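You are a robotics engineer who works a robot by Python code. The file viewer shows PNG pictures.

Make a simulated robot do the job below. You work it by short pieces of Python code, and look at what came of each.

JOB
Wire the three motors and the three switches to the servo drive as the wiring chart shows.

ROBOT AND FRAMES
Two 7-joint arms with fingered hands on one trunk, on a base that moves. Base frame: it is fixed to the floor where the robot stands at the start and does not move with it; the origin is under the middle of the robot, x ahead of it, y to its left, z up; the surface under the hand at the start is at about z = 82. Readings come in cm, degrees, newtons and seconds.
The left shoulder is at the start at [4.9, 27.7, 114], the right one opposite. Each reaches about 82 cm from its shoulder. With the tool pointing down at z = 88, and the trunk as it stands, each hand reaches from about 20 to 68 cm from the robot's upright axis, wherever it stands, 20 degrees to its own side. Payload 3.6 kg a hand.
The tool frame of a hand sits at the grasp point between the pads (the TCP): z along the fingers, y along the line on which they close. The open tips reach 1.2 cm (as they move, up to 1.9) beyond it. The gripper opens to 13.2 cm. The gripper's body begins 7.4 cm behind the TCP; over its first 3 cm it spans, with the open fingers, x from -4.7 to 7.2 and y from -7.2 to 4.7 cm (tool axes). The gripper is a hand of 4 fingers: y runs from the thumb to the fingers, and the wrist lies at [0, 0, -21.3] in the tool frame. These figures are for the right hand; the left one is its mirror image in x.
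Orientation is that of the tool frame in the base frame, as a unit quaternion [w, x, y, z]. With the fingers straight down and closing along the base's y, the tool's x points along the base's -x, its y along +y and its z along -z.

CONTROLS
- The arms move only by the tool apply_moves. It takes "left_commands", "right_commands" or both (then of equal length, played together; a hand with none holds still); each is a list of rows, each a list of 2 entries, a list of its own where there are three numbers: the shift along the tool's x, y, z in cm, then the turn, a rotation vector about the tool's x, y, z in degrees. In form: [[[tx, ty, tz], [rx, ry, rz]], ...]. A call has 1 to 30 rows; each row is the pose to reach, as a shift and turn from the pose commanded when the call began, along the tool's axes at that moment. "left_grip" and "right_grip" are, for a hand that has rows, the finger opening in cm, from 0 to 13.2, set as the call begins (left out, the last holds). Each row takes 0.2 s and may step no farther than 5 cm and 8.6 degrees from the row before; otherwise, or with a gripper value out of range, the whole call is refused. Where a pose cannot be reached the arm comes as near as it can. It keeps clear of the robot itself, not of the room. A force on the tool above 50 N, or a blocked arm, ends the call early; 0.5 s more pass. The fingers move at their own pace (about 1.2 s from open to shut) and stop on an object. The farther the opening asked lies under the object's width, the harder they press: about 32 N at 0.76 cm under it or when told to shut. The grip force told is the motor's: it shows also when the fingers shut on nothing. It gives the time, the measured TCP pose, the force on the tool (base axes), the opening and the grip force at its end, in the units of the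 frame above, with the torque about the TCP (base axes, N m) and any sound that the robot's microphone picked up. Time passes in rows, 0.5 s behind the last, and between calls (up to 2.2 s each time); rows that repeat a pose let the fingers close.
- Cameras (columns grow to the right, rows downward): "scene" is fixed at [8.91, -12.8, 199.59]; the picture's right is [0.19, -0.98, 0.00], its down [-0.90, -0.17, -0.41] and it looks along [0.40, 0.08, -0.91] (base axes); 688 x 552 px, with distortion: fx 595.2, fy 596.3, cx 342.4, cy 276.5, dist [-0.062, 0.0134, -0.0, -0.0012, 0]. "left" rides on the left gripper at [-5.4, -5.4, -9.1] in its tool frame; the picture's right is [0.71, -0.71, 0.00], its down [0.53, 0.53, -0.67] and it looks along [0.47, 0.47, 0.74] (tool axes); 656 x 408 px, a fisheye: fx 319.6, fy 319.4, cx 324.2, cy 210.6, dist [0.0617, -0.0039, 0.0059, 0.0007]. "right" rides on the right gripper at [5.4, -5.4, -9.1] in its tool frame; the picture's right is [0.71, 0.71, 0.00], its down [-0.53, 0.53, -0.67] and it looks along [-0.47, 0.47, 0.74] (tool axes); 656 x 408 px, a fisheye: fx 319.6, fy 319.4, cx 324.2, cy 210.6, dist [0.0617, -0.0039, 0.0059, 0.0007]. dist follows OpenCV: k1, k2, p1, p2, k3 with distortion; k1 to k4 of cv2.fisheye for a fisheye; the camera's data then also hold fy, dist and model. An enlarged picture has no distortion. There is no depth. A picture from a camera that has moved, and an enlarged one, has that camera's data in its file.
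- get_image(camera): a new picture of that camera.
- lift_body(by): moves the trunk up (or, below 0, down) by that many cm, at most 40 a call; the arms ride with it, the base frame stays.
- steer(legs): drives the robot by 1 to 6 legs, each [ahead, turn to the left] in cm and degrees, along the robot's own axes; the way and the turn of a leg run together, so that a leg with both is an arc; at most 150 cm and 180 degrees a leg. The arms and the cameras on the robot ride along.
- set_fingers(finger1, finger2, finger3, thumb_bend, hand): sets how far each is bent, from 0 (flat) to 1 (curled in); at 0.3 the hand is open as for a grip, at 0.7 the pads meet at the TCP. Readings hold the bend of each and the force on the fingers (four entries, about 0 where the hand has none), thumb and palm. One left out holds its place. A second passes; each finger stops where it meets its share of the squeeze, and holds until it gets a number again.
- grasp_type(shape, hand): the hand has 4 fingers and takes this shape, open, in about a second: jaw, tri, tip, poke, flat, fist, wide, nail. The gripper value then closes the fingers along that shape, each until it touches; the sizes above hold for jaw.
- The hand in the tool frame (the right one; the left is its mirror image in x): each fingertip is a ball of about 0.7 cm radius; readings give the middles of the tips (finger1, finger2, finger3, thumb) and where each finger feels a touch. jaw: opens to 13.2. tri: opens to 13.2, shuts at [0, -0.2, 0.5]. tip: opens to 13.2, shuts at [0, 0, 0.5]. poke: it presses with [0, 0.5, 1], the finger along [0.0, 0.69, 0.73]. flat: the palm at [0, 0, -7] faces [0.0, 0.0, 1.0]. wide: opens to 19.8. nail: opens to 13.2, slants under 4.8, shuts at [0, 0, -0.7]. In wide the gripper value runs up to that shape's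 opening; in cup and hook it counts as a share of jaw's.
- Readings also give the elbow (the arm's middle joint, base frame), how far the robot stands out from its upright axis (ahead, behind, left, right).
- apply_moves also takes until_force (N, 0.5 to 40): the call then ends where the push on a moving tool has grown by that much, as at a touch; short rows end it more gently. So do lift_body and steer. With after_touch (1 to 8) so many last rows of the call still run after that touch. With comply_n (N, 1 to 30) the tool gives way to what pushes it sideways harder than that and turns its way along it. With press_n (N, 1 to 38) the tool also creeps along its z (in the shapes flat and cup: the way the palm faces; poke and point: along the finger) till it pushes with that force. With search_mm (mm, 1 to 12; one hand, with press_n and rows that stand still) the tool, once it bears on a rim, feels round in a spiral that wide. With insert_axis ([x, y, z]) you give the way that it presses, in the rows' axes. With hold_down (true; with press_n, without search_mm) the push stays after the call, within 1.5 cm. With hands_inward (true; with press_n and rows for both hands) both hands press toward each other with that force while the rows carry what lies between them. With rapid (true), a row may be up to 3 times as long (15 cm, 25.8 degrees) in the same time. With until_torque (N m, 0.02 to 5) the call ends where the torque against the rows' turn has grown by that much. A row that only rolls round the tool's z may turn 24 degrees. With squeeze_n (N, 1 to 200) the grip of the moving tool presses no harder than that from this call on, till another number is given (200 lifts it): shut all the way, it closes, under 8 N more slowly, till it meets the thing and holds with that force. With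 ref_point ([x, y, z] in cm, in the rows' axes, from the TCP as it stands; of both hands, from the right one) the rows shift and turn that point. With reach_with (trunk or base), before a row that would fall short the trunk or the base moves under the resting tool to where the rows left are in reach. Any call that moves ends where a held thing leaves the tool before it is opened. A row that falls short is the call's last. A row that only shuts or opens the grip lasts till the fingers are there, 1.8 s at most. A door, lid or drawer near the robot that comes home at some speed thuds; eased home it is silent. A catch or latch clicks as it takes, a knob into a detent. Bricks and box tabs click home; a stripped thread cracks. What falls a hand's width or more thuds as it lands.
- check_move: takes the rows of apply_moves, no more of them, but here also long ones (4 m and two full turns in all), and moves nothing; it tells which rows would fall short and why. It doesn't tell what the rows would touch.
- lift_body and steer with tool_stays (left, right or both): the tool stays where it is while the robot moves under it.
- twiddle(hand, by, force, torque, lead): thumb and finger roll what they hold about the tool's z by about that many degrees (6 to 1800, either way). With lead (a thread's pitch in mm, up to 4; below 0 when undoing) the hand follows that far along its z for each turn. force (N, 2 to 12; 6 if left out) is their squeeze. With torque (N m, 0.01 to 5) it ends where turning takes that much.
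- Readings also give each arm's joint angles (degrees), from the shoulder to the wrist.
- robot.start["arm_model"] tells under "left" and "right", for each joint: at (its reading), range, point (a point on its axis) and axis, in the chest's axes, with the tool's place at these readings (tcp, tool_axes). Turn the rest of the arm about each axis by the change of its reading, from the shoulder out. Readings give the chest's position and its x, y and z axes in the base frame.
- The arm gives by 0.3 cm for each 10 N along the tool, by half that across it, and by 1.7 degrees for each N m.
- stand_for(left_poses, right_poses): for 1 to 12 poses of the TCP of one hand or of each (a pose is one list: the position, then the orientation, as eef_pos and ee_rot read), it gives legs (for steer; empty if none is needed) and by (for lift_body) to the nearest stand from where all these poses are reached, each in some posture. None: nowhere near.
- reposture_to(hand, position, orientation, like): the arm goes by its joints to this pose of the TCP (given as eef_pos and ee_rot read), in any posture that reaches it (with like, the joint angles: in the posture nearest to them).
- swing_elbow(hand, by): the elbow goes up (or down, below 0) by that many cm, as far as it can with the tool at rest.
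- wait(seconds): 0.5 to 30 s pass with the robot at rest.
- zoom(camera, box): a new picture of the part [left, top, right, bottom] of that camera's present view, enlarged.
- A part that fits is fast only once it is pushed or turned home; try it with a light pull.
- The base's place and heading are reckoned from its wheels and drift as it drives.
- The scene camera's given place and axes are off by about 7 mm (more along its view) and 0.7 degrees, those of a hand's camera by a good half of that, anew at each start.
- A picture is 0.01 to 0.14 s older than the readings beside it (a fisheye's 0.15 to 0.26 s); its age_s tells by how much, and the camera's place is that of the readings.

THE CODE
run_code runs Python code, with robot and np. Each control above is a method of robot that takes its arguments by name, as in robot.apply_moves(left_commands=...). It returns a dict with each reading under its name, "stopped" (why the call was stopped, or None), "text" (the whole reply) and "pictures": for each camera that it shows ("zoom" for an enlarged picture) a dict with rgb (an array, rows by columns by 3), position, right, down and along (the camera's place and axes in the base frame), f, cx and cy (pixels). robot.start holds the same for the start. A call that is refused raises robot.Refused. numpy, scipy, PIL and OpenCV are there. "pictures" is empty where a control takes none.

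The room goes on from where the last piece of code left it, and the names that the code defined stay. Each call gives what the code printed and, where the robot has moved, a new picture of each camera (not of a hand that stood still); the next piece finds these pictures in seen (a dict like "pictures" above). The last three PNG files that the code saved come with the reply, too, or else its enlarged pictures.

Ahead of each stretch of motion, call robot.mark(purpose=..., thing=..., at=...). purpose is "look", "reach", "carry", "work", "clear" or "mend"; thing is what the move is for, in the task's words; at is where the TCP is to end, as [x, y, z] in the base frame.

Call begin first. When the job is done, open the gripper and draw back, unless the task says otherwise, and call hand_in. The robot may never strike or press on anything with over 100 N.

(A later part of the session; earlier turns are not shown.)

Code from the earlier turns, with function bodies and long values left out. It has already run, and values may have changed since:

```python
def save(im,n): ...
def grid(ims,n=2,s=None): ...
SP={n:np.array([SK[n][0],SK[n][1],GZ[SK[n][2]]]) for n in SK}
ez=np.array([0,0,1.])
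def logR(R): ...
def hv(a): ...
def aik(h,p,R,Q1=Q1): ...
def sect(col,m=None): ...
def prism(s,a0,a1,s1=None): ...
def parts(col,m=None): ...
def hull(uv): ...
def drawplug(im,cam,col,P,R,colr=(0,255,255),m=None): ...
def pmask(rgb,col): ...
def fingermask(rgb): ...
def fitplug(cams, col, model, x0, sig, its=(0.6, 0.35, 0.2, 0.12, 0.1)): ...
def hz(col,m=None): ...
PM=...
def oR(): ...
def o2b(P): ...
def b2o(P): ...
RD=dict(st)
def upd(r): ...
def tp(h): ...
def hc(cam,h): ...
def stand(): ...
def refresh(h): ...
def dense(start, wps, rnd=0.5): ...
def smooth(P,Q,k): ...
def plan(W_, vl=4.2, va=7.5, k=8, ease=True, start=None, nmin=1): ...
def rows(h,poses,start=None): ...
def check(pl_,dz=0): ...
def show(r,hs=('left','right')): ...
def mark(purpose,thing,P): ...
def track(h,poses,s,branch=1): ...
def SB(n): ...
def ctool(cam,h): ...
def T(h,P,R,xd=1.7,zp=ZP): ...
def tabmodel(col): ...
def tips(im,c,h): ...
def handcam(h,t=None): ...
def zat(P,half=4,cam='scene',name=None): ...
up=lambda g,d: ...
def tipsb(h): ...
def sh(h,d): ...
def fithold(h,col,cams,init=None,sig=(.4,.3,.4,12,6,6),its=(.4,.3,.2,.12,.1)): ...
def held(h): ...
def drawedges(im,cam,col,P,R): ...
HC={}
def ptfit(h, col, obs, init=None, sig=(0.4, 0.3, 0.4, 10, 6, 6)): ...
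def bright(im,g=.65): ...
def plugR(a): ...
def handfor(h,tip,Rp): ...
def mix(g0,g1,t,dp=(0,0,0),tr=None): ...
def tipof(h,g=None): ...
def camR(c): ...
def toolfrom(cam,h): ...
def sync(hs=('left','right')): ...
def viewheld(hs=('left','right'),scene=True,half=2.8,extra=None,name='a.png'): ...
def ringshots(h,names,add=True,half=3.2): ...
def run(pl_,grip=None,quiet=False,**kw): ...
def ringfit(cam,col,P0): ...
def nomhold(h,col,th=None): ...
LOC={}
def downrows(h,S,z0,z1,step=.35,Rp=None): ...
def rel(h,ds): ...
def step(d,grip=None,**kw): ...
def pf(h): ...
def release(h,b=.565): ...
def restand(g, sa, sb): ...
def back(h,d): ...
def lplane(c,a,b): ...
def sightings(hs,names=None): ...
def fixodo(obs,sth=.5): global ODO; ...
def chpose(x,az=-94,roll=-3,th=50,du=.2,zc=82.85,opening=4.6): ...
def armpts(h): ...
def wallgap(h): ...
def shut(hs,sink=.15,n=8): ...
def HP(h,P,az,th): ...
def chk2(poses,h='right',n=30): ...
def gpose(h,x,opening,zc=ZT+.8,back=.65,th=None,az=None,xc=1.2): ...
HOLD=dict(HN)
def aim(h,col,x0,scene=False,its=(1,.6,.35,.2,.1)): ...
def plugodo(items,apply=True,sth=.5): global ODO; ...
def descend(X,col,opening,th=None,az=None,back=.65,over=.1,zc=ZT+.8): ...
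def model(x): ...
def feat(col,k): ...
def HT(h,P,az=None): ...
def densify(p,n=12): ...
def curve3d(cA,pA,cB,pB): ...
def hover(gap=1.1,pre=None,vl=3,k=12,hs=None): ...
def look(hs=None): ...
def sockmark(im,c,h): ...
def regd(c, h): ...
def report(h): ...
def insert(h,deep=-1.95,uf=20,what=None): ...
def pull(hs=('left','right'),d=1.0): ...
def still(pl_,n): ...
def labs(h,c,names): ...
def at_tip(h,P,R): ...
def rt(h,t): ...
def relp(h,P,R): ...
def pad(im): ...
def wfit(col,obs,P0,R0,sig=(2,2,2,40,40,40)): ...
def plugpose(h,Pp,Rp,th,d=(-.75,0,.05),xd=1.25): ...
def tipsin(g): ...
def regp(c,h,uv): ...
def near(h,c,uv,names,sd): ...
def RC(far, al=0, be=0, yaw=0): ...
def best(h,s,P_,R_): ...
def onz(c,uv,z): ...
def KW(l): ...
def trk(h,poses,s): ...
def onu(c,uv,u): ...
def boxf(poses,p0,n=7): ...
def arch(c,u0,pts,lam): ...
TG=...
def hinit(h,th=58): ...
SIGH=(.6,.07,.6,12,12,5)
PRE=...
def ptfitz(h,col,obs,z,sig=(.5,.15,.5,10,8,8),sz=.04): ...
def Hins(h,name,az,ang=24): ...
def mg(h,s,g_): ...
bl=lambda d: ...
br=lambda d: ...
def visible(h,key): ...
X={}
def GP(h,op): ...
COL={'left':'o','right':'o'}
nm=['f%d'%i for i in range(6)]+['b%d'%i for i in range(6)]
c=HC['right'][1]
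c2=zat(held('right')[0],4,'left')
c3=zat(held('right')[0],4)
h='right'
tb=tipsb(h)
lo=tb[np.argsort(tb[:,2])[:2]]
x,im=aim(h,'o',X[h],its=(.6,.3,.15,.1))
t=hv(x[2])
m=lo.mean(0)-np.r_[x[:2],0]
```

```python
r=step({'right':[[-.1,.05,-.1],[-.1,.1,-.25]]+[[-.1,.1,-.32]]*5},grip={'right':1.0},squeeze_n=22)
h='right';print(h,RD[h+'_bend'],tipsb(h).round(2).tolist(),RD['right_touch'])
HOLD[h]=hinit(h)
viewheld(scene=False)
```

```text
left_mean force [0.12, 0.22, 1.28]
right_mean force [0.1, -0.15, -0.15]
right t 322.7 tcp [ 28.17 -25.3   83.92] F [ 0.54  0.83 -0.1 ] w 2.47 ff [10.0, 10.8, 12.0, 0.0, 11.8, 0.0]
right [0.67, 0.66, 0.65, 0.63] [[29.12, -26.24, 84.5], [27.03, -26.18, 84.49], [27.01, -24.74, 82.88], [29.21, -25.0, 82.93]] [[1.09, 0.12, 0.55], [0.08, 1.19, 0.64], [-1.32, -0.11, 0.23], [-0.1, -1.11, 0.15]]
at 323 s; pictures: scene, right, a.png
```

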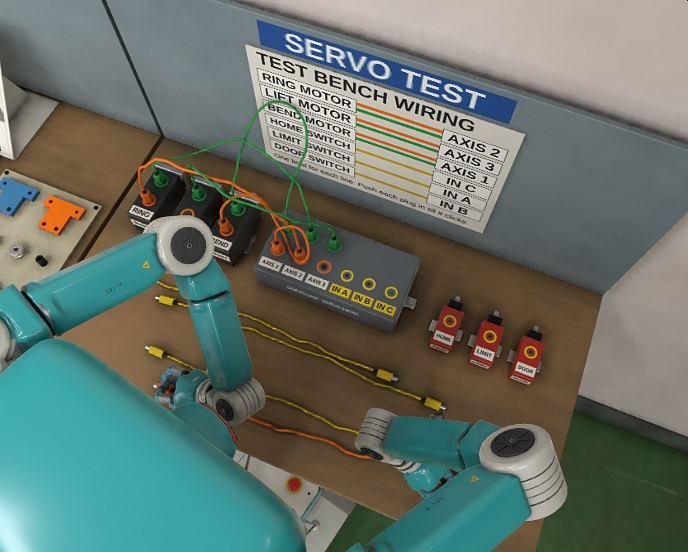

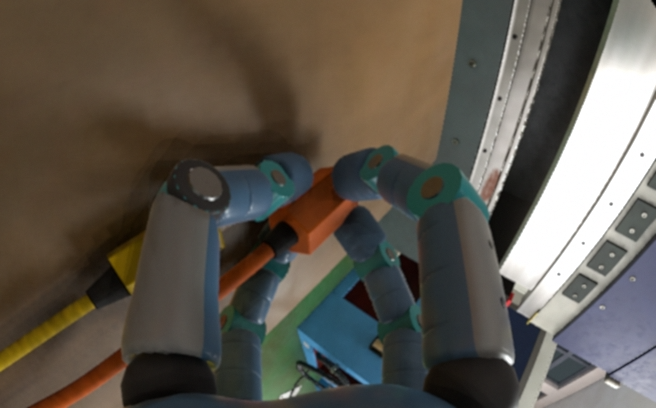

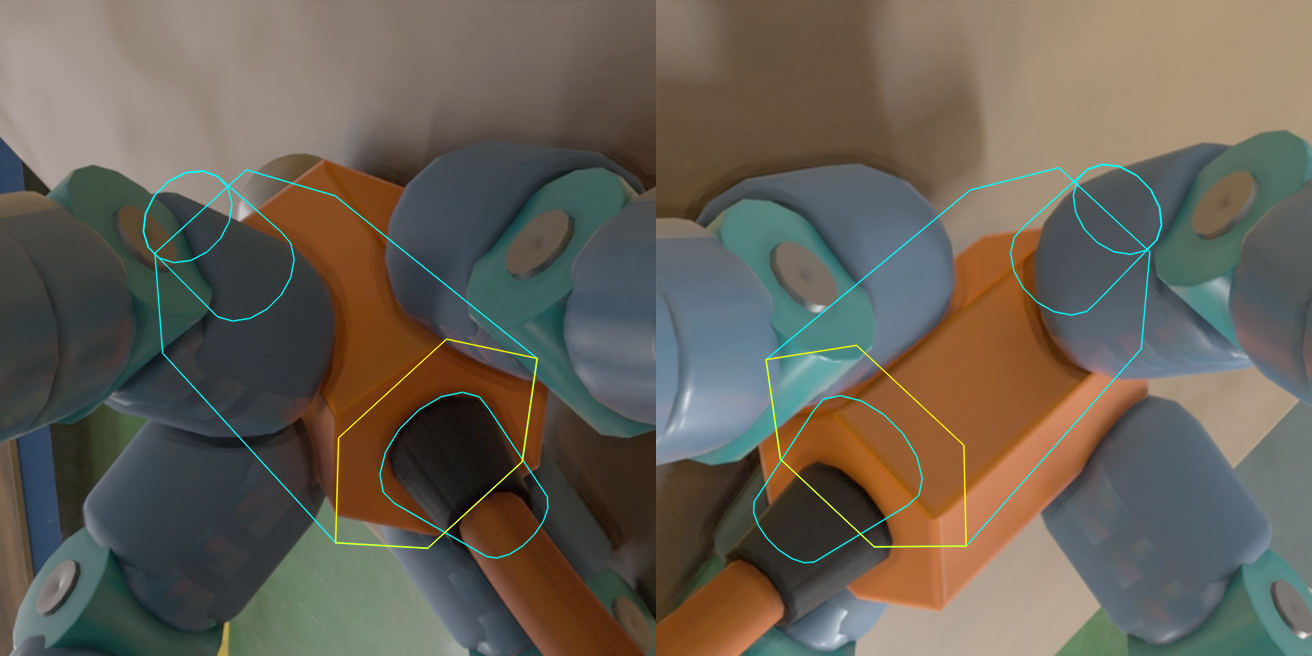

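```python
oo=np.array([656,0])
c=HC['right'][1]
obs=[(c,'b0',np.array([833,411])-oo,.04),(c,'b1',np.array([936,517])-oo,.03),(c,'b2',np.array([941,609])-oo,.03),(c,'b5',np.array([760,440])-oo,.08),(c,'f2',np.array([1147,385])-oo,.08),(c,'f5',np.array([975,241])-oo,.06)]
HOLD['right']=ptfit('right','o',obs,init=hinit('right'),sig=(.8,.15,.8,15,20,10))
c=HC['left'][1]
obs=[(c,'f3',[323,160],.03),(c,'b2',[336,416],.03),(c,'b1',[334,516],.03),(c,'b0',[432,533],.05),(c,'b4',[547,380],.06),(c,'b3',[446,341],.06)]
HOLD['left']=ptfit('left','o',[(c,k,np.array(u,float),s) for c,k,u,s in obs],init=hinit('left'),sig=SIGH)
for h in HOLD:
    Pp,Rp=held(h);print(h,HOLD[h][0],np.degrees(np.arccos(HOLD[h][1][2,0])),Pp,Rp[:,0],Rp[:,1],'tips along plug',((tipsb(h)-Pp)@Rp).round(2).tolist())
print(PM['o'])
viewheld(scene=False)
```

```text
right fit [-0.42 -0.23  0.2  -1.17 -3.95  2.62] sd [0.09 0.1  0.07 1.52 0.95 1.16] res [0.03, 0.01, 0.04, 0.2, 0.12, 0.07]
left fit [ 0.09  0.13 -0.51  0.19 13.03  0.47] sd [0.07 0.06 0.05 1.34 0.83 1.  ] res [0.04, 0.01, 0.03, 0.08, 0.11, 0.07]
left [ 0.54 -0.36  0.95] 18.976530022740388 [23.92 33.25 83.32] [-0.1   0.96 -0.28] [-0.99 -0.1   0.01] tips along plug [[-0.52, -0.7, 1.4], [-0.45, 0.47, 1.5], [-0.78, 1.2, -0.45], [-0.79, -1.29, -0.36]]
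right [-0.37 -0.05  0.14] 36.01349756689968 [ 27.95 -25.19  83.6 ] [-0.04 -1.   -0.08] [ 1.   -0.04 -0.02] tips along plug [[0.94, 1.19, 0.99], [0.96, -0.9, 0.95], [-0.35, -0.95, -0.77], [-0.19, 1.26, -0.67]]
{'L': 3.0, 'Rc': 1.1, 'pl': 1.2, 'pr': 0.5, 'rl': 1.0}
at 323 s; pictures: a.png
```

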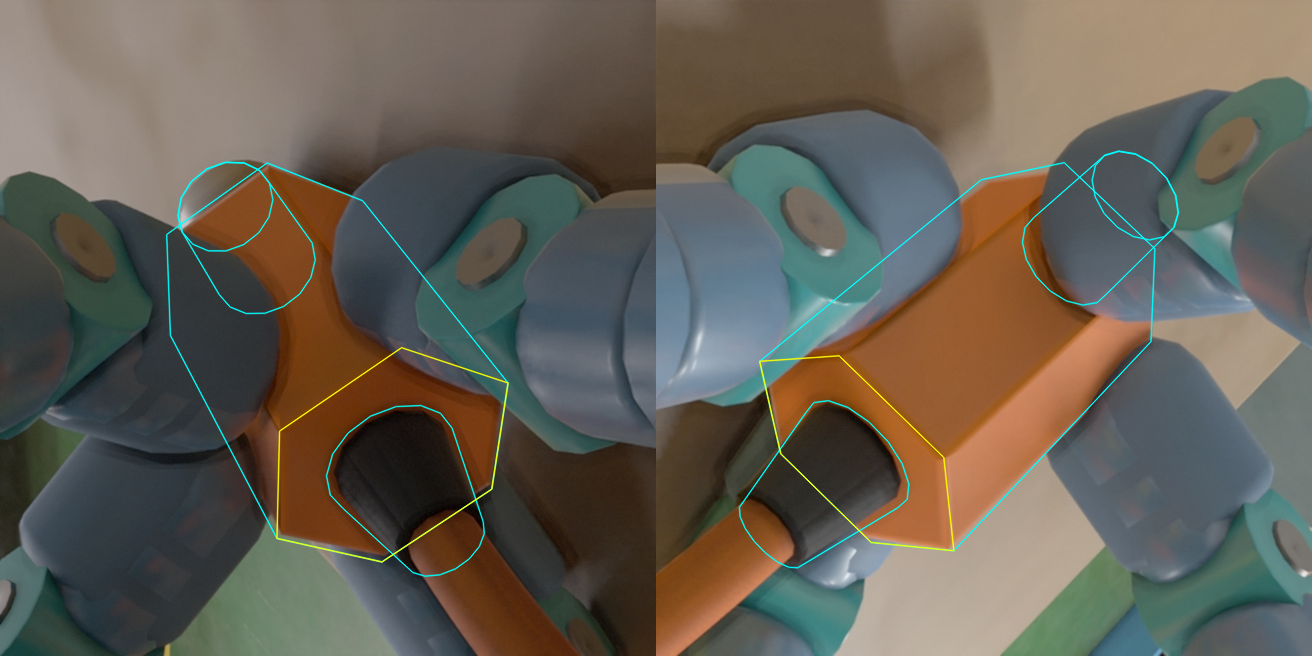

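```python
print(SP); print({k:SB(k) for k in ['A3o','LIFTo','INA','HOME']}); print(LOC,TG)
c=zat(SB('A3o')+[0,2.5,0],5);save(bright(c['rgb']),'a.png')
import glob,os
print(sorted(glob.glob('*.png')))
```

```text
{'A1o': array([61.86, 11.35, 88.96]), 'A2o': array([60.78,  6.27, 88.96]), 'A3o': array([59.7 ,  1.17, 88.96]), 'A1g': array([67.14, 10.21, 88.96]), 'A2g': array([66.05,  5.13, 88.96]), 'A3g': array([64.97,  0.06, 88.96]), 'INA': array([58.65, -3.81, 88.96]), 'INB': array([57.65, -8.5 , 88.96]), 'INC': array([ 56.67, -13.19,  88.96]), 'RINGo': array([68.2 , 41.55, 89.04]), 'LIFTo': array([66.22, 32.28, 89.04]), 'BENDo': array([64.3 , 23.03, 89.04]), 'RINGg': array([73.49, 40.44, 89.04]), 'LIFTg': array([71.52, 31.16, 89.04]), 'BENDg': array([69.58, 21.91, 89.04]), 'HOME': array([ 53.98, -25.82,  86.  ]), 'LIMIT': array([ 52.22, -34.14,  86.  ]), 'DOOR': array([ 50.47, -42.45,  86.  ])}
{'A3o': array([58.12, 13.66, 88.96]), 'LIFTo': array([57.98, 45.45, 89.04]), 'INA': array([58.14,  8.57, 88.96]), 'HOME': array([ 58.19, -13.93,  86.  ])}
{'left': array([58.08, 36.12, 89.04]), 'right': array([58.06, 24.2 , 88.96])} {'left': 'BENDo', 'right': 'A1o'}
['L.png', 'R.png', 'a.png', 'b.png', 'c.png', 'top.png', 'top2.png']
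at 323 s; pictures: a.png
```

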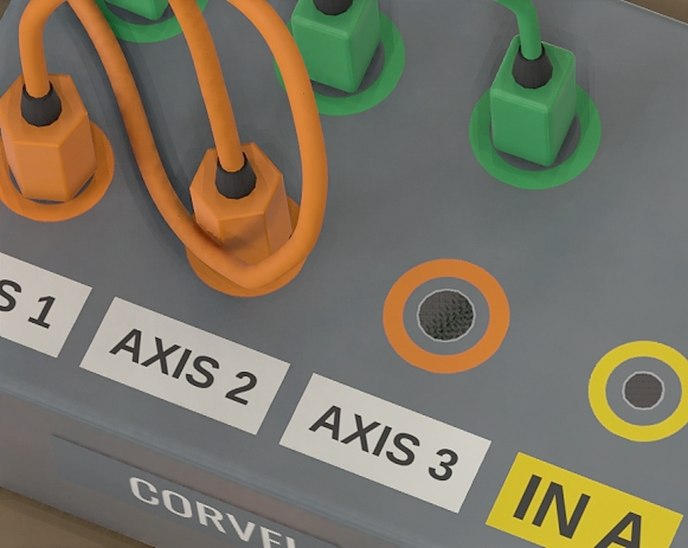

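```python
h='right';Pp,Rp=held(h);X[h]=np.array([Pp[0],Pp[1],-91.])
mark('mend','right plug of the third orange lead: grip farther back',tp(h)[0]+[0,.6,0])
r=step({h:[[0,0,.25],[0,.1,.45],[0,.45,.5],[0,.6,.5]]},grip={h:4.1})
tb=tipsb(h);lo=tb[np.argsort(tb[:,2])[:2]];x,im=aim(h,'o',X[h],its=(.8,.5,.3,.15,.1));t=hv(x[2]);m=lo.mean(0)-np.r_[x[:2],0]
print(h,'tips z',lo[:,2],'along',round(m@t,2),'lateral',round(m@np.cross(ez,t),2));X[h]=x
save(grid(im),'a.png')
```

```text
right t 324.0 tcp [ 28.16 -24.79  84.53] F [-0.68 -0.15  2.2 ] w 4.1 ff [0.1, 0.0, 1.4, 0.0, 1.1, 0.1]
right aim [ 28.21 -25.31 -90.19] d [ 0.26 -0.12  0.81] 27 0.014 [0.01 0.02 0.74]
right tips z [82.73 82.76] along -1.35 lateral 0.01
at 324 s; pictures: scene, right, a.png
```

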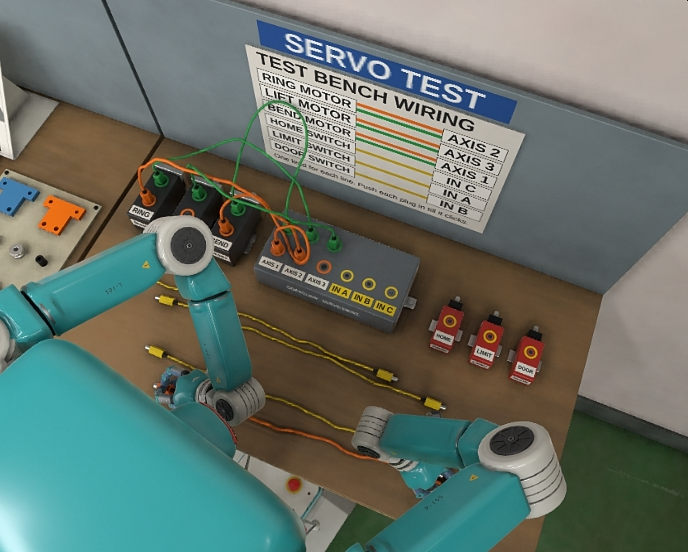

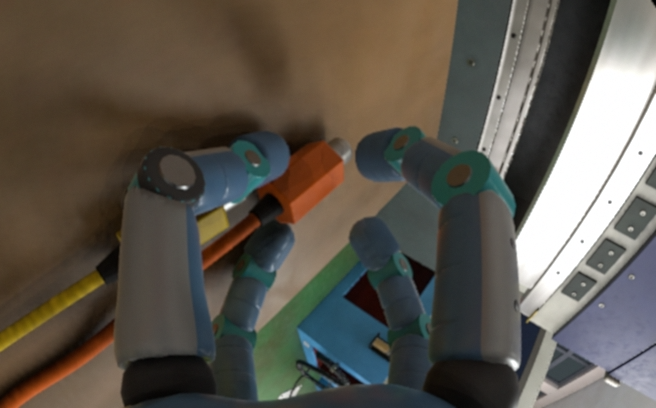

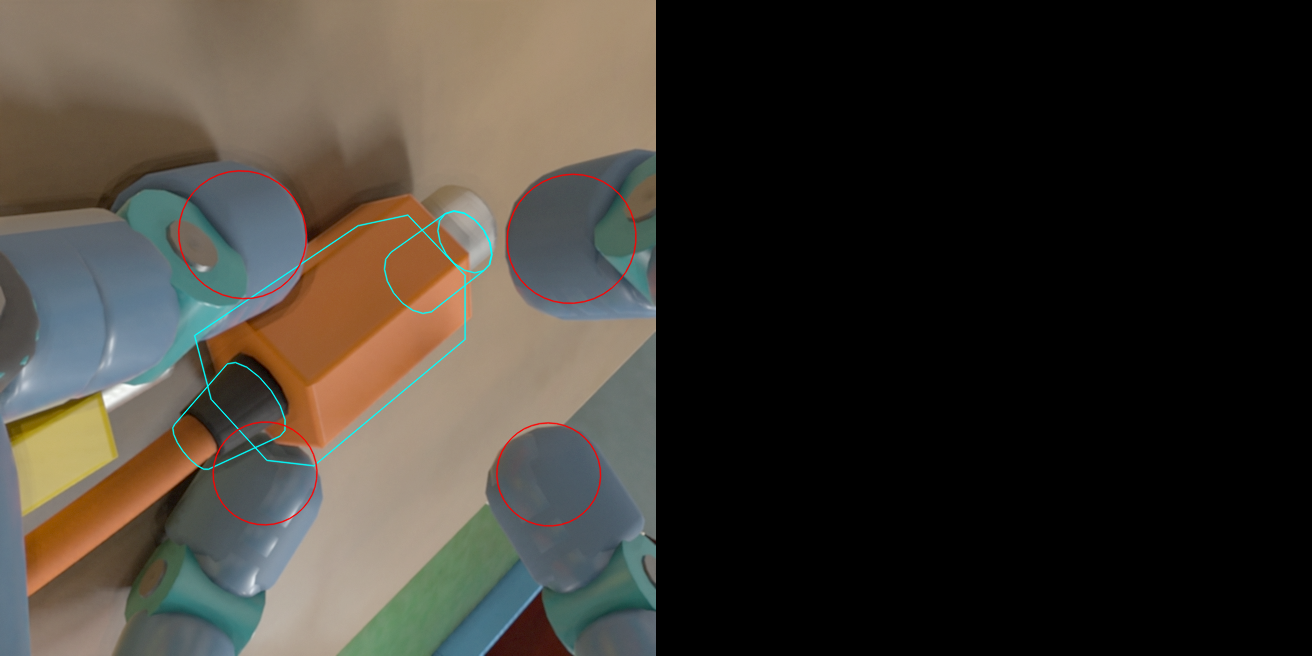

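```python
r=step({'right':[[0,0,-.2],[0,.05,-.38]]+[[0,.05,-.48]]*5},grip={'right':1.0},squeeze_n=22)
h='right';print(h,RD[h+'_bend'],tipsb(h).round(2).tolist(),RD['right_touch'])
HOLD[h]=hinit(h)
viewheld(scene=False)
```

```text
left_mean force [0.16, 0.02, 1.6]
right_mean force [0.04, 0.04, -0.07]
right t 325.9 tcp [ 28.09 -24.66  84.01] F [-0.17 -0.14 -0.3 ] w 2.77 ff [9.5, 8.9, 10.7, 0.0, 10.2, 0.0]
right [0.67, 0.67, 0.65, 0.62] [[29.06, -25.59, 84.55], [27.02, -25.45, 84.59], [27.04, -24.09, 82.99], [29.31, -24.23, 82.96]] [[1.09, 0.31, 0.82], [0.34, 1.04, 0.63], [-1.24, -0.03, 0.15], [-0.04, -1.2, 0.14]]
at 326 s; pictures: scene, right, a.png
```

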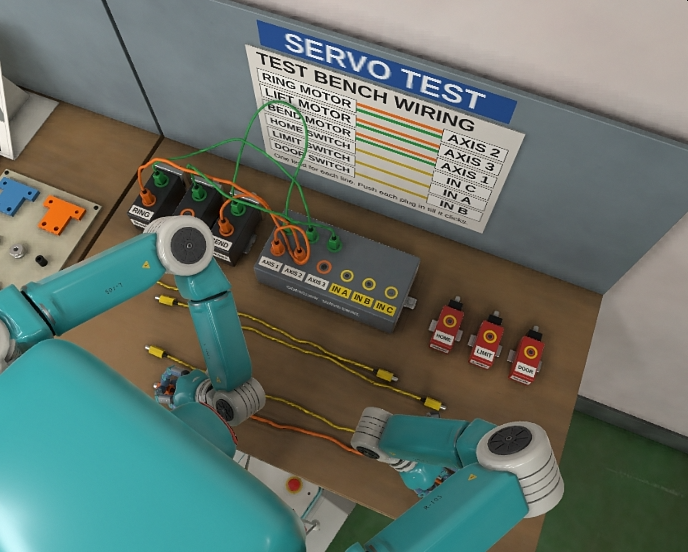

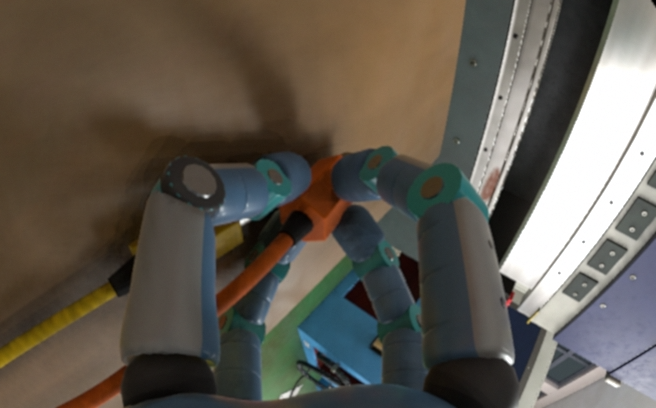

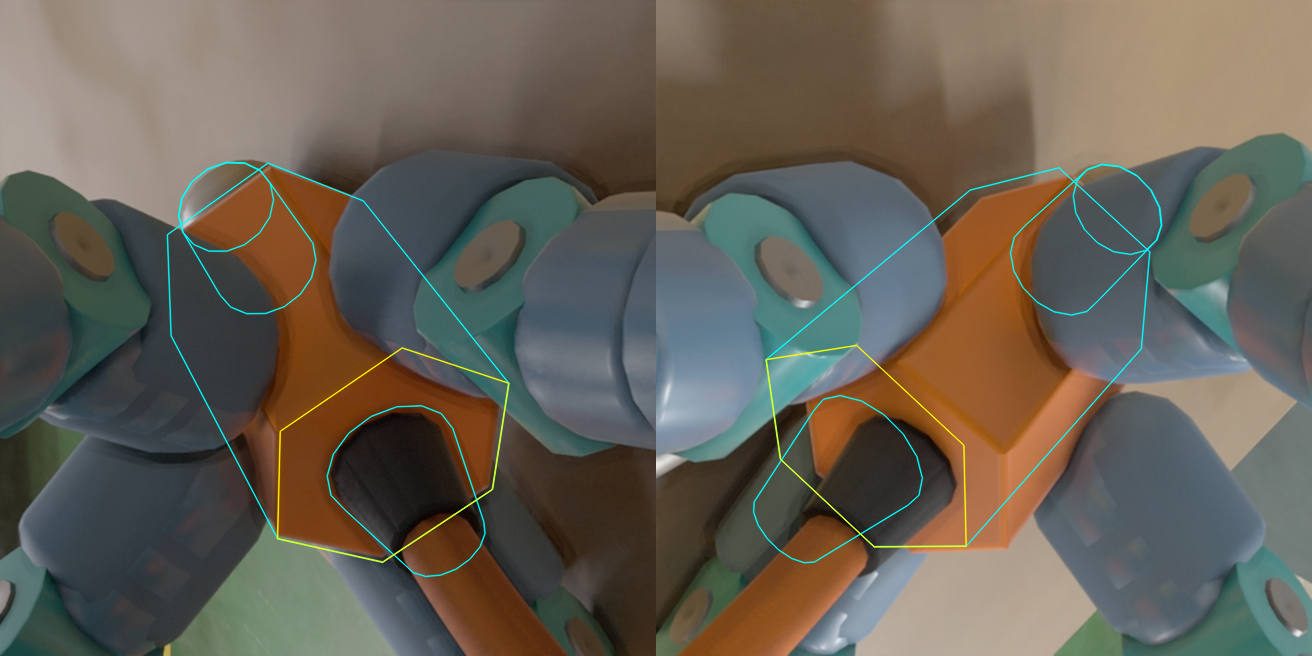

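```python
c=HC['right'][1]
obs=[(c,'b0',np.array([899,360])-oo,.04),(c,'b1',np.array([1004,452])-oo,.03),(c,'b2',np.array([1007,547])-oo,.03),(c,'b4',np.array([817,472])-oo,.06),(c,'f0',np.array([1068,175])-oo,.05),(c,'f5',np.array([985,198])-oo,.05)]
HOLD['right']=ptfit('right','o',obs,init=hinit('right'),sig=(.8,.12,.8,15,20,10))
for h in HOLD:
    Pp,Rp=held(h);print(h,HOLD[h][0],np.degrees(np.arccos(HOLD[h][1][2,0])),Pp,Rp[:,0],Rp[:,1],'tips along plug',((tipsb(h)-Pp)@Rp).round(2).tolist())
viewheld(scene=False)
TG={'left':'LIFTo','right':'A3o'};AZ={'left':-12,'right':30}
g0={h:tp(h) for h in TG};gi={h:HT(h,SB(TG[h])) for h in TG}
for h in TG: print(h,gi[h][0],gi[h][1][:,2],'rot',np.degrees(np.linalg.norm(logR(g0[h][1].T@gi[h][1]))),tipof(h))
print(PRE)
```

```text
right fit [ 0.22 -0.16  0.13 -0.64  3.23  0.77] sd [0.09 0.08 0.06 1.28 0.76 1.06] res [0.03, 0.01, 0.02, 0.02, 0.05, 0.03]
left [ 0.54 -0.36  0.95] 18.976530022740388 [23.92 33.25 83.32] [-0.1   0.96 -0.28] [-0.99 -0.1   0.01] tips along plug [[-0.5, -0.74, 1.44], [-0.45, 0.47, 1.5], [-0.78, 1.2, -0.45], [-0.79, -1.29, -0.36]]
right [-0.13  0.1   0.71] 28.778216619923672 [ 27.89 -25.17  83.54] [-0.07 -0.98 -0.2 ] [ 1.   -0.07 -0.01] tips along plug [[0.12, 1.18, 1.07], [0.12, -0.86, 1.09], [-0.89, -0.92, -0.75], [-0.91, 1.35, -0.75]]
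left [57.12 45.75 92.43] [ 0.32 -0.06 -0.95] rot 99.69997391354484 [23.65 35.83 82.57]
right [57.89 13.34 92.27] [ 0.41  0.25 -0.88] rot 93.97600135935518 [ 27.69 -27.81  83.  ]
{'left': [(array([42.36, 35.33, 96.  ]), array([[-0.23, -0.97,  0.03],
       [-0.92,  0.22,  0.34],
       [-0.33,  0.05, -0.94]])), (array([49.54, 38.27, 96.91]), array([[ 0.2 , -0.92,  0.32],
       [-0.95, -0.27, -0.16],
       [ 0.23, -0.27, -0.93]])), (array([55.45, 36.68, 95.18]), array([[ 0.22, -0.91,  0.35],
       [-0.94, -0.3 , -0.19],
       [ 0.27, -0.28, -0.92]]))], 'right': [(array([42.53, -8.42, 96.8 ]), array([[ 0.09, -1.  ,  0.01],
       [-0.93, -0.09, -0.35],
       [ 0.35,  0.02, -0.94]])), (array([47.51, 17.84, 96.72]), array([[-0.39, -0.85,  0.37],
       [-0.89,  0.45,  0.09],
       [-0.24, -0.29, -0.92]])), (array([54.92, 23.45, 95.  ]), array([[-0.41, -0.82,  0.4 ],
       [-0.87,  0.48,  0.11],
       [-0.29, -0.3 , -0.91]]))]}
at 326 s; pictures: a.png
```

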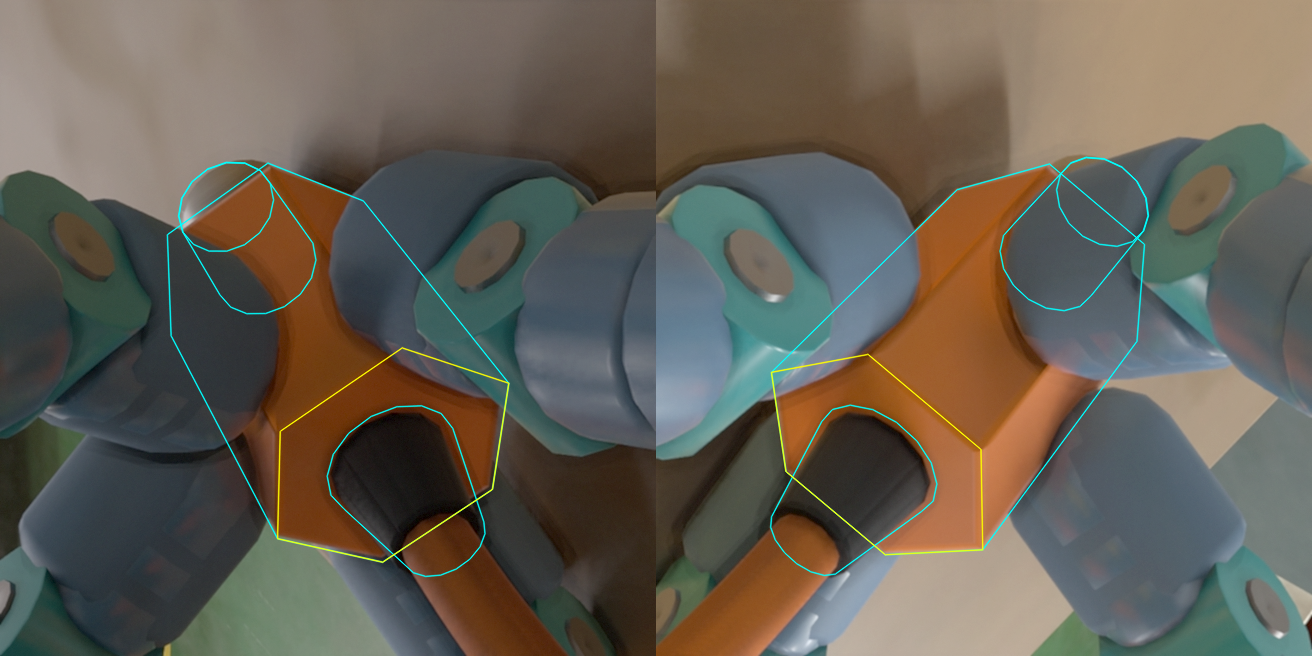

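```python
L_,R_='left','right'
PRE={L_:[at_tip(L_,(24.2,35.3,86.5),rt(L_,.08)),at_tip(L_,(30,35,91.5),rt(L_,.4)),at_tip(L_,(39.5,38.5,94.3),rt(L_,.8)),HT(L_,(49.5,44.3,93.8)),HT(L_,(55.8,45.4,91.9))],
     R_:[at_tip(R_,(28,-26.5,87),rt(R_,.08)),at_tip(R_,(32,-19,92),rt(R_,.4)),at_tip(R_,(40,-6,94.3),rt(R_,.8)),HT(R_,(49,8.5,93.8)),HT(R_,(55.8,12.6,91.9))]}
g={h:HT(h,SB(TG[h])+[0,0,1.1]) for h in TG}
pl_=plan({h:PRE[h]+[g[h]] for h in TG},vl=3.5,k=10);print(len(pl_[L_]),check(pl_))
for i in range(0,len(pl_[L_]),2):
    a=relp(L_,*pl_[L_][i]);b=relp(R_,*pl_[R_][i]);print(i,a.round(1),b.round(1),round(np.linalg.norm(a-b),1),tipof(L_,pl_[L_][i])[2].round(1),tipof(R_,pl_[R_][i])[2].round(1))
for h in TG: print(h,trk(h,pl_[h][::2],stand()))
print(np.linalg.norm(relp(L_,*tp(L_))-relp(R_,*tp(R_))))
```

```text
21 every row is in reach
0 [24.5 30.7 85.5] [ 28.3 -22.3  85.6] 53.2 83.9 84.4
2 [26.5 30.7 89.9] [ 29.7 -20.1  90.1] 50.9 87.6 88.1
4 [29.4 31.2 93. ] [ 31.8 -17.3  93.3] 48.5 89.9 90.4
6 [32.5 32.2 95.5] [ 34.  -14.1  95.9] 46.3 91.7 92.2
8 [35.8 34.3 97.1] [ 36.8 -10.2  97.3] 44.5 92.7 93.0
10 [39.  36.4 98.7] [39.5 -6.4 98.7] 42.8 93.8 93.9
12 [42.5 39.  99.2] [42.7 -1.6 99.2] 40.6 94.2 94.2
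14 [46.4 41.9 99.1] [46.1  3.9 99.1] 38.0 93.9 93.9
16 [50.5 44.3 98.6] [50.1  9.  98.6] 35.4 93.4 93.4
18 [55.5 45.3 96.9] [55.5 12.3 96.9] 32.9 91.7 91.7
20 [58.  45.4 95.3] [58.1 13.7 95.3] 31.8 90.1 90.1
left [27, 24, 16, 10, 4, 0, 1, 6, 12, 24, 30]
right [22, 19, 16, 15, 16, 17, 21, 28, 38, 46, 41]
53.72909815668553
at 326 s; pictures: scene
```

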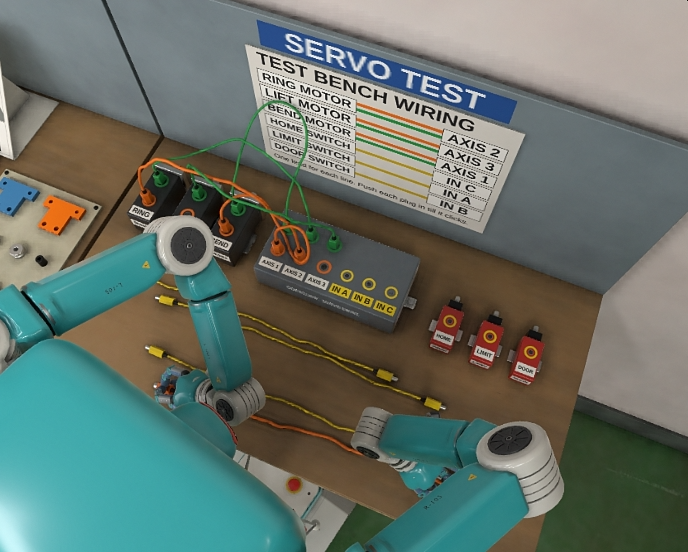

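```python
PRE={L_:[at_tip(L_,(24.8,35.3,86.5),rt(L_,.08)),at_tip(L_,(35,36,91),rt(L_,.42)),at_tip(L_,(45,39.5,93.6),rt(L_,.8)),HT(L_,(51,44.3,93.4)),HT(L_,(56,45.4,91.8))],
     R_:[at_tip(R_,(28.5,-26.5,87),rt(R_,.08)),at_tip(R_,(35,-17.5,91.5),rt(R_,.42)),at_tip(R_,(43,-4.5,94),rt(R_,.82)),HT(R_,(50,8.5,93.6)),HT(R_,(56,12.6,91.8))]}
pl_=plan({h:PRE[h]+[g[h]] for h in TG},vl=3.5,k=10);print(len(pl_[L_]),check(pl_))
for i in range(0,len(pl_[L_]),2):
    a=relp(L_,*pl_[L_][i]);b=relp(R_,*pl_[R_][i]);print(i,a.round(1),b.round(1),round(np.linalg.norm(a-b),1),tipof(L_,pl_[L_][i])[2].round(1),tipof(R_,pl_[R_][i])[2].round(1))
for h in TG: print(h,trk(h,pl_[h][::2],stand()))
```

```text
21 every row is in reach
0 [24.6 30.8 85.3] [ 28.4 -22.4  85.4] 53.3 83.8 84.2
2 [27.5 30.9 89.4] [ 30.3 -20.2  89.6] 51.2 87.2 87.7
4 [31.9 31.7 92. ] [ 33.2 -17.1  92.3] 48.8 89.0 89.6
6 [36.2 32.7 94.5] [ 36.1 -13.9  94.8] 46.6 90.8 91.3
8 [39.9 34.6 96.1] [ 38.9 -10.1  96.5] 44.7 91.8 92.3
10 [43.3 36.8 97.6] [41.6 -6.2 98. ] 43.0 92.8 93.2
12 [46.4 39.1 98.6] [44.4 -1.8 99. ] 41.0 93.5 93.9
14 [48.9 41.9 98.6] [47.4  3.7 98.9] 38.2 93.5 93.7
16 [51.8 44.3 98.3] [50.9  8.8 98.5] 35.5 93.1 93.3
18 [55.9 45.3 96.8] [55.8 12.4 96.8] 32.9 91.6 91.6
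20 [58.  45.4 95.3] [58.1 13.7 95.3] 31.8 90.1 90.1
left [27, 26, 20, 16, 13, 10, 10, 11, 15, 25, 30]
right [22, 21, 21, 21, 22, 23, 25, 31, 40, 46, 41]
at 326 s; pictures: scene
```

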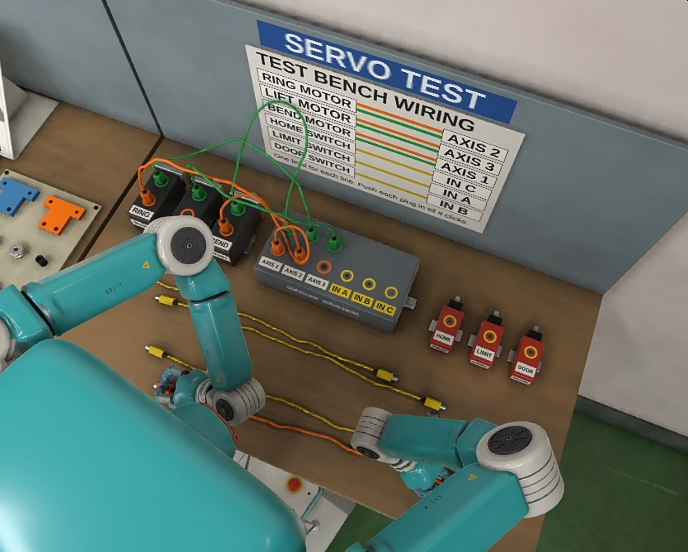

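```python
PRE={L_:[at_tip(L_,(25.5,35.6,89),rt(L_,.1)),at_tip(L_,(35.5,36.5,93),rt(L_,.42)),at_tip(L_,(45.5,39.5,94.2),rt(L_,.8)),HT(L_,(51,44.3,93.5)),HT(L_,(56,45.4,91.8))],
     R_:[at_tip(R_,(28.3,-26.6,89.3),rt(R_,.1)),at_tip(R_,(34.5,-18.5,93.2),rt(R_,.44)),at_tip(R_,(43,-5,94.5),rt(R_,.82)),HT(R_,(50,8.5,93.7)),HT(R_,(56,12.6,91.8))]}
pl_=plan({h:PRE[h]+[g[h]] for h in TG},vl=3.5,k=10);c=check(pl_);print(len(pl_[L_]),c)
m={h:trk(h,pl_[h][::2],stand()) for h in TG};print(m)
print([round(np.linalg.norm(relp(L_,*a)-relp(R_,*b)),1) for a,b in zip(pl_[L_],pl_[R_])])
if c.startswith('every') and min(m[L_])>=5:
    mark('carry','orange lead to LIFT motor and AXIS 3',g[L_][0])
    hover(1.1,pre=PRE,vl=3.5,k=10)
```

```text
21 every row is in reach
{'left': [27, 25, 19, 15, 12, 11, 10, 11, 15, 25, 30], 'right': [22, 18, 17, 18, 20, 22, 25, 31, 40, 46, 41]}
[np.float64(53.5), np.float64(53.1), np.float64(52.4), np.float64(51.4), np.float64(50.3), np.float64(49.3), np.float64(48.4), np.float64(47.3), np.float64(46.1), np.float64(45.0), np.float64(43.9), np.float64(42.8), np.float64(41.5), np.float64(40.0), np.float64(38.5), np.float64(37.0), np.float64(35.6), np.float64(34.2), np.float64(33.0), np.float64(32.1), np.float64(31.8)]
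every row is in reach 21
left_touch [[-0.53, -0.09, 0.19], [0.11, 0.57, 0.57], [1.41, -0.05, 0.37], [0.14, -1.34, 0.24]]
right_touch [[1.02, 0.18, 0.62], [0.14, 0.99, 0.48], [-1.36, -0.09, 0.23], [-0.11, -1.31, 0.33]]
left t 330.6 tcp [57.14 45.72 93.19] F [ 0.02  1.33 -0.7 ] w 2.8 ff [8.3, 10.9, 20.5, 0.1, 21.5, 0.1] q [86, 80, -112, 113, -110, 44, 106] err [ 0.01 -0.03 -0.34] [0.2  0.1  0.37]
right t 330.6 tcp [57.94 13.33 93.39] F [ 0.04 -1.12  0.7 ] w 2.57 ff [9.3, 9.6, 11.9, 0.1, 11.8, 0.0] q [83, 16, -86, 74, -112, 52, 86] err [ 0.05 -0.01  0.02] [-0.19 -0.17  0.15]
left LIFTo ring (array([57.98, 45.57, 89.04]), np.float64(1.4692683428744044), 51) model [57.98 45.45 89.04] tip-ring [ 0.01 -0.14  0.76] axis [-0.  0. -1.] [-0.2  -0.98 -0.  ]
right A3o ring (array([58.07, 13.89, 88.96]), np.float64(1.4949970142491547), 39) model [58.12 13.66 88.96] tip-ring [ 0.11 -0.25  1.12] axis [ 0. -0. -1.] [ 0.5  -0.86  0.  ]
at 331 s; pictures: scene, right, left, a.png
```

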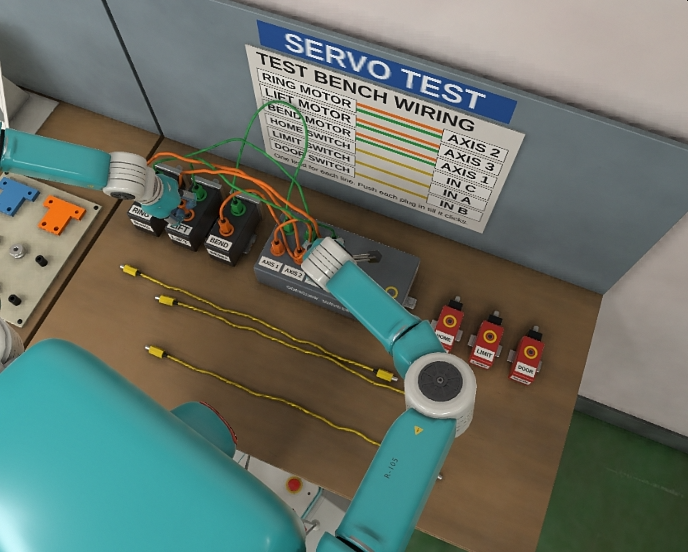

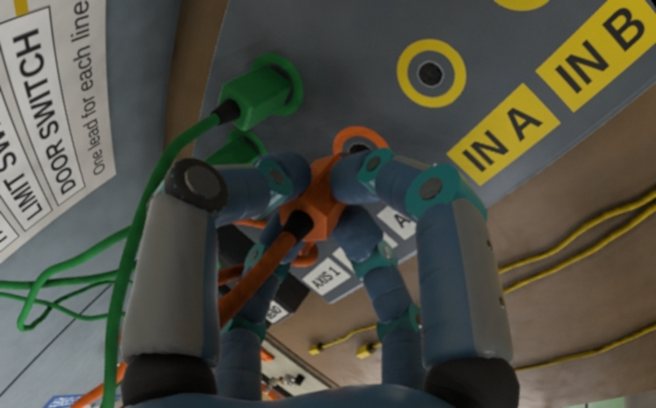

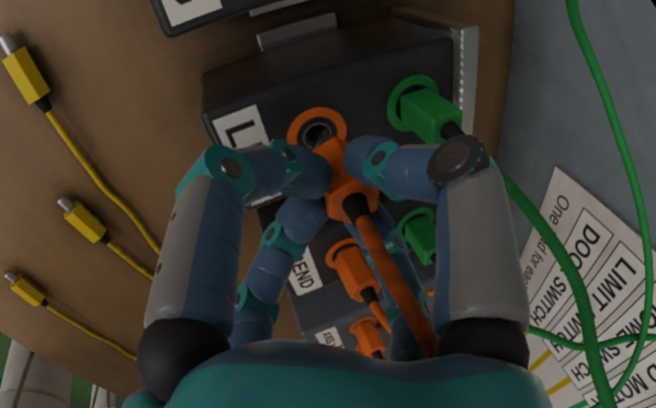

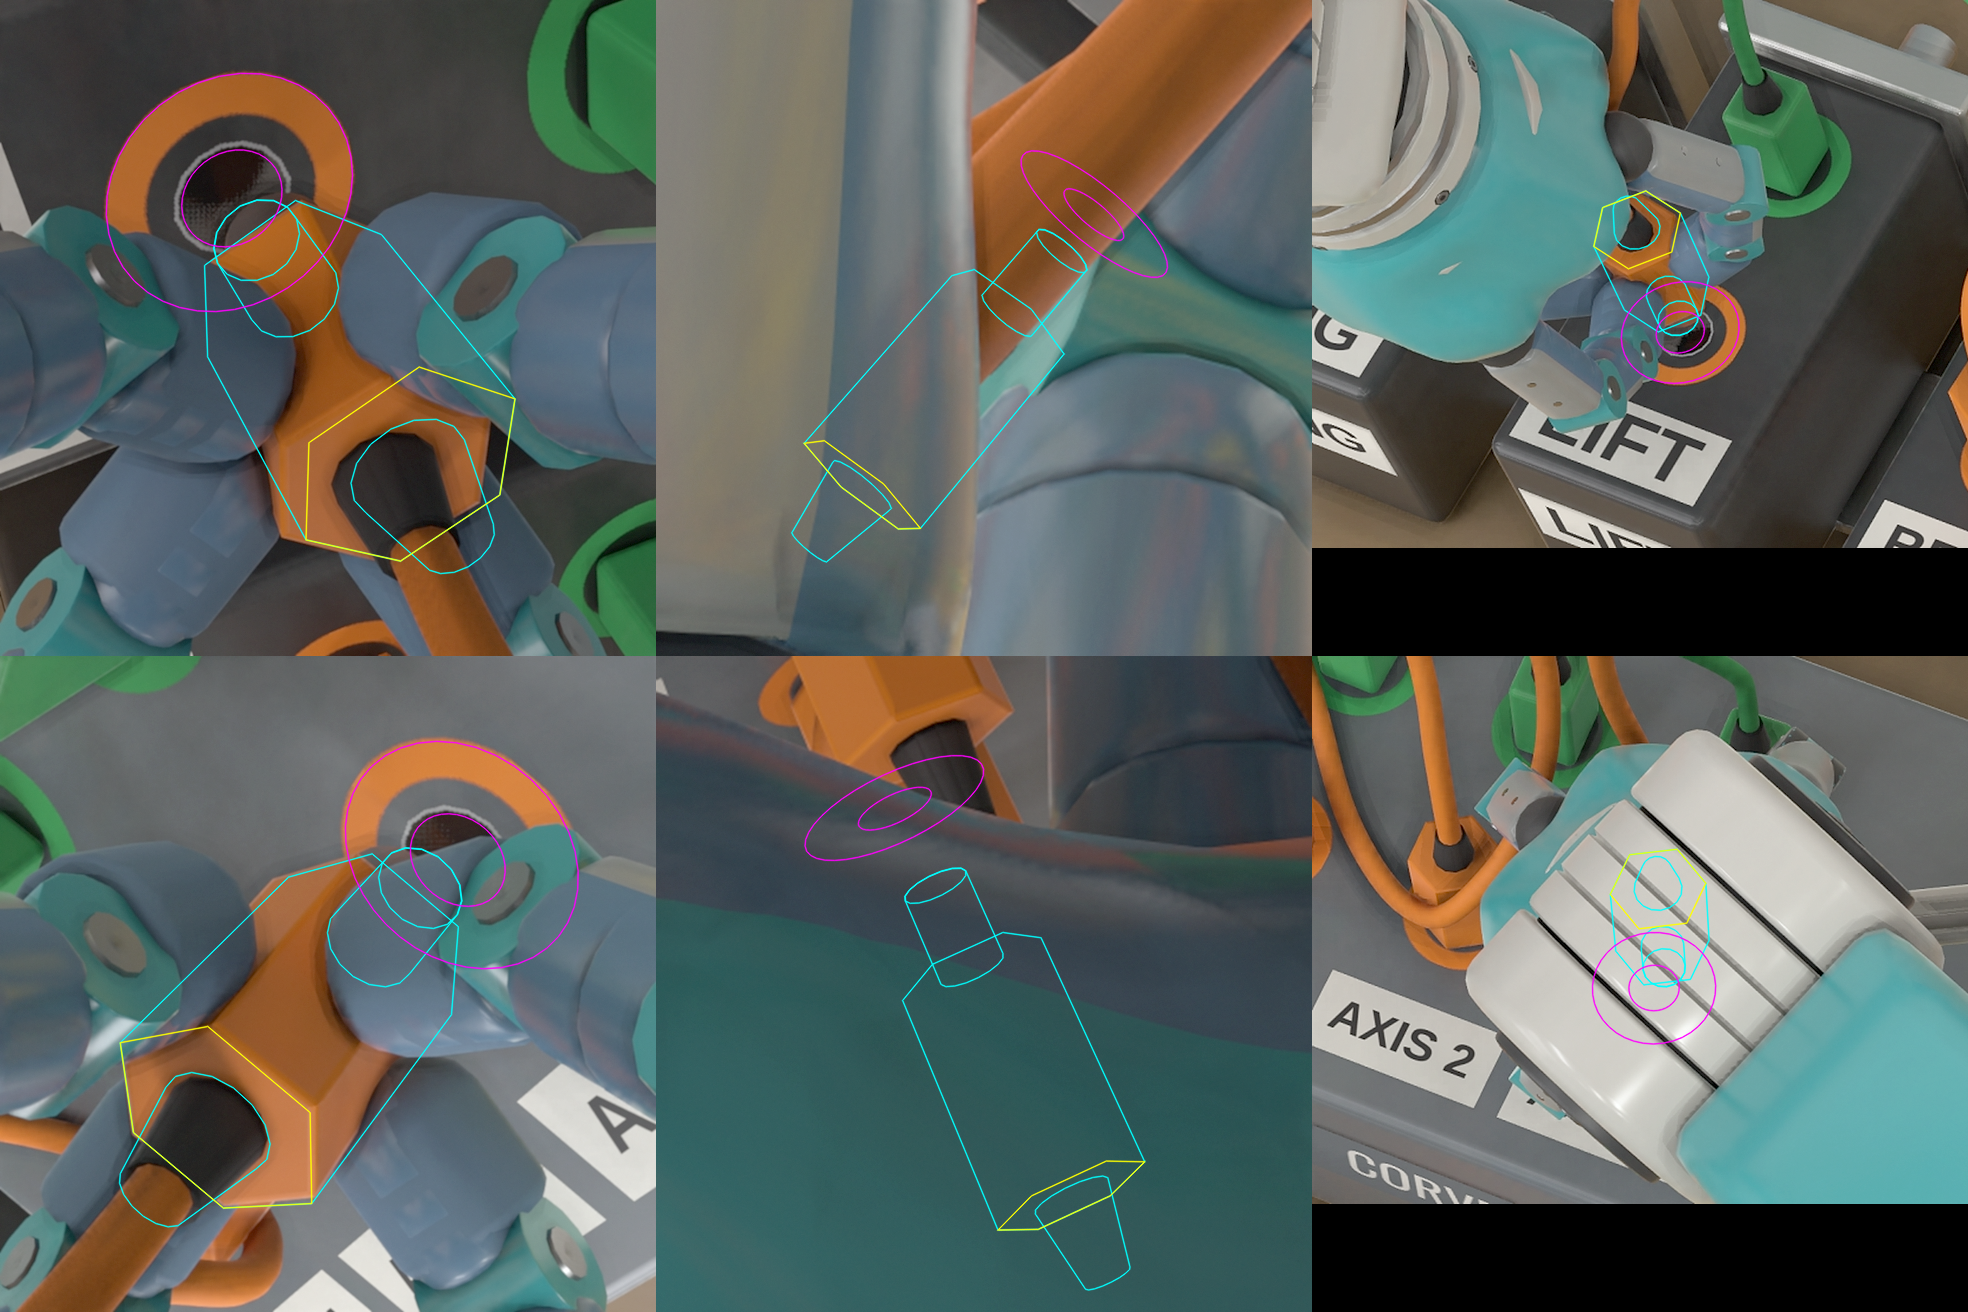

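```python
ims=[]
for h in TG:
    Pp,Rp=held(h);c=zat(Pp+Rp[:,0]*.2,2.3,h);HC[h]=(HC[h][0],c,HC[h][2]);ims.append(bright(c['rgb']));print(h,labs(h,c,nm))
save(grid(ims),'a.png')
c=zat(held(L_)[0],2.6);CS=c;save(bright(c['rgb']),'b.png');print(labs(L_,c,nm+['tip','rel']))
```

```text
left {'f0': [262, 362], 'f1': [148, 328], 'f2': [144, 205], 'f3': [266, 117], 'f4': [382, 163], 'f5': [374, 284], 'b0': [408, 602], 'b1': [281, 574], 'b2': [284, 443], 'b3': [433, 341], 'b4': [562, 384], 'b5': [541, 513]}
right {'f0': [416, 117], 'f1': [532, 215], 'f2': [523, 334], 'f3': [410, 352], 'f4': [306, 264], 'f5': [303, 148], 'b0': [194, 350], 'b1': [332, 466], 'b2': [334, 589], 'b3': [215, 595], 'b4': [94, 493], 'b5': [76, 372]}
{'f0': [397, 332], 'f1': [355, 349], 'f2': [321, 327], 'f3': [329, 288], 'f4': [371, 272], 'f5': [405, 294], 'b0': [368, 269], 'b1': [325, 286], 'b2': [290, 263], 'b3': [299, 224], 'b4': [342, 208], 'b5': [377, 230], 'tip': [374, 335], 'rel': [323, 225]}
at 331 s; pictures: a.png, b.png
```

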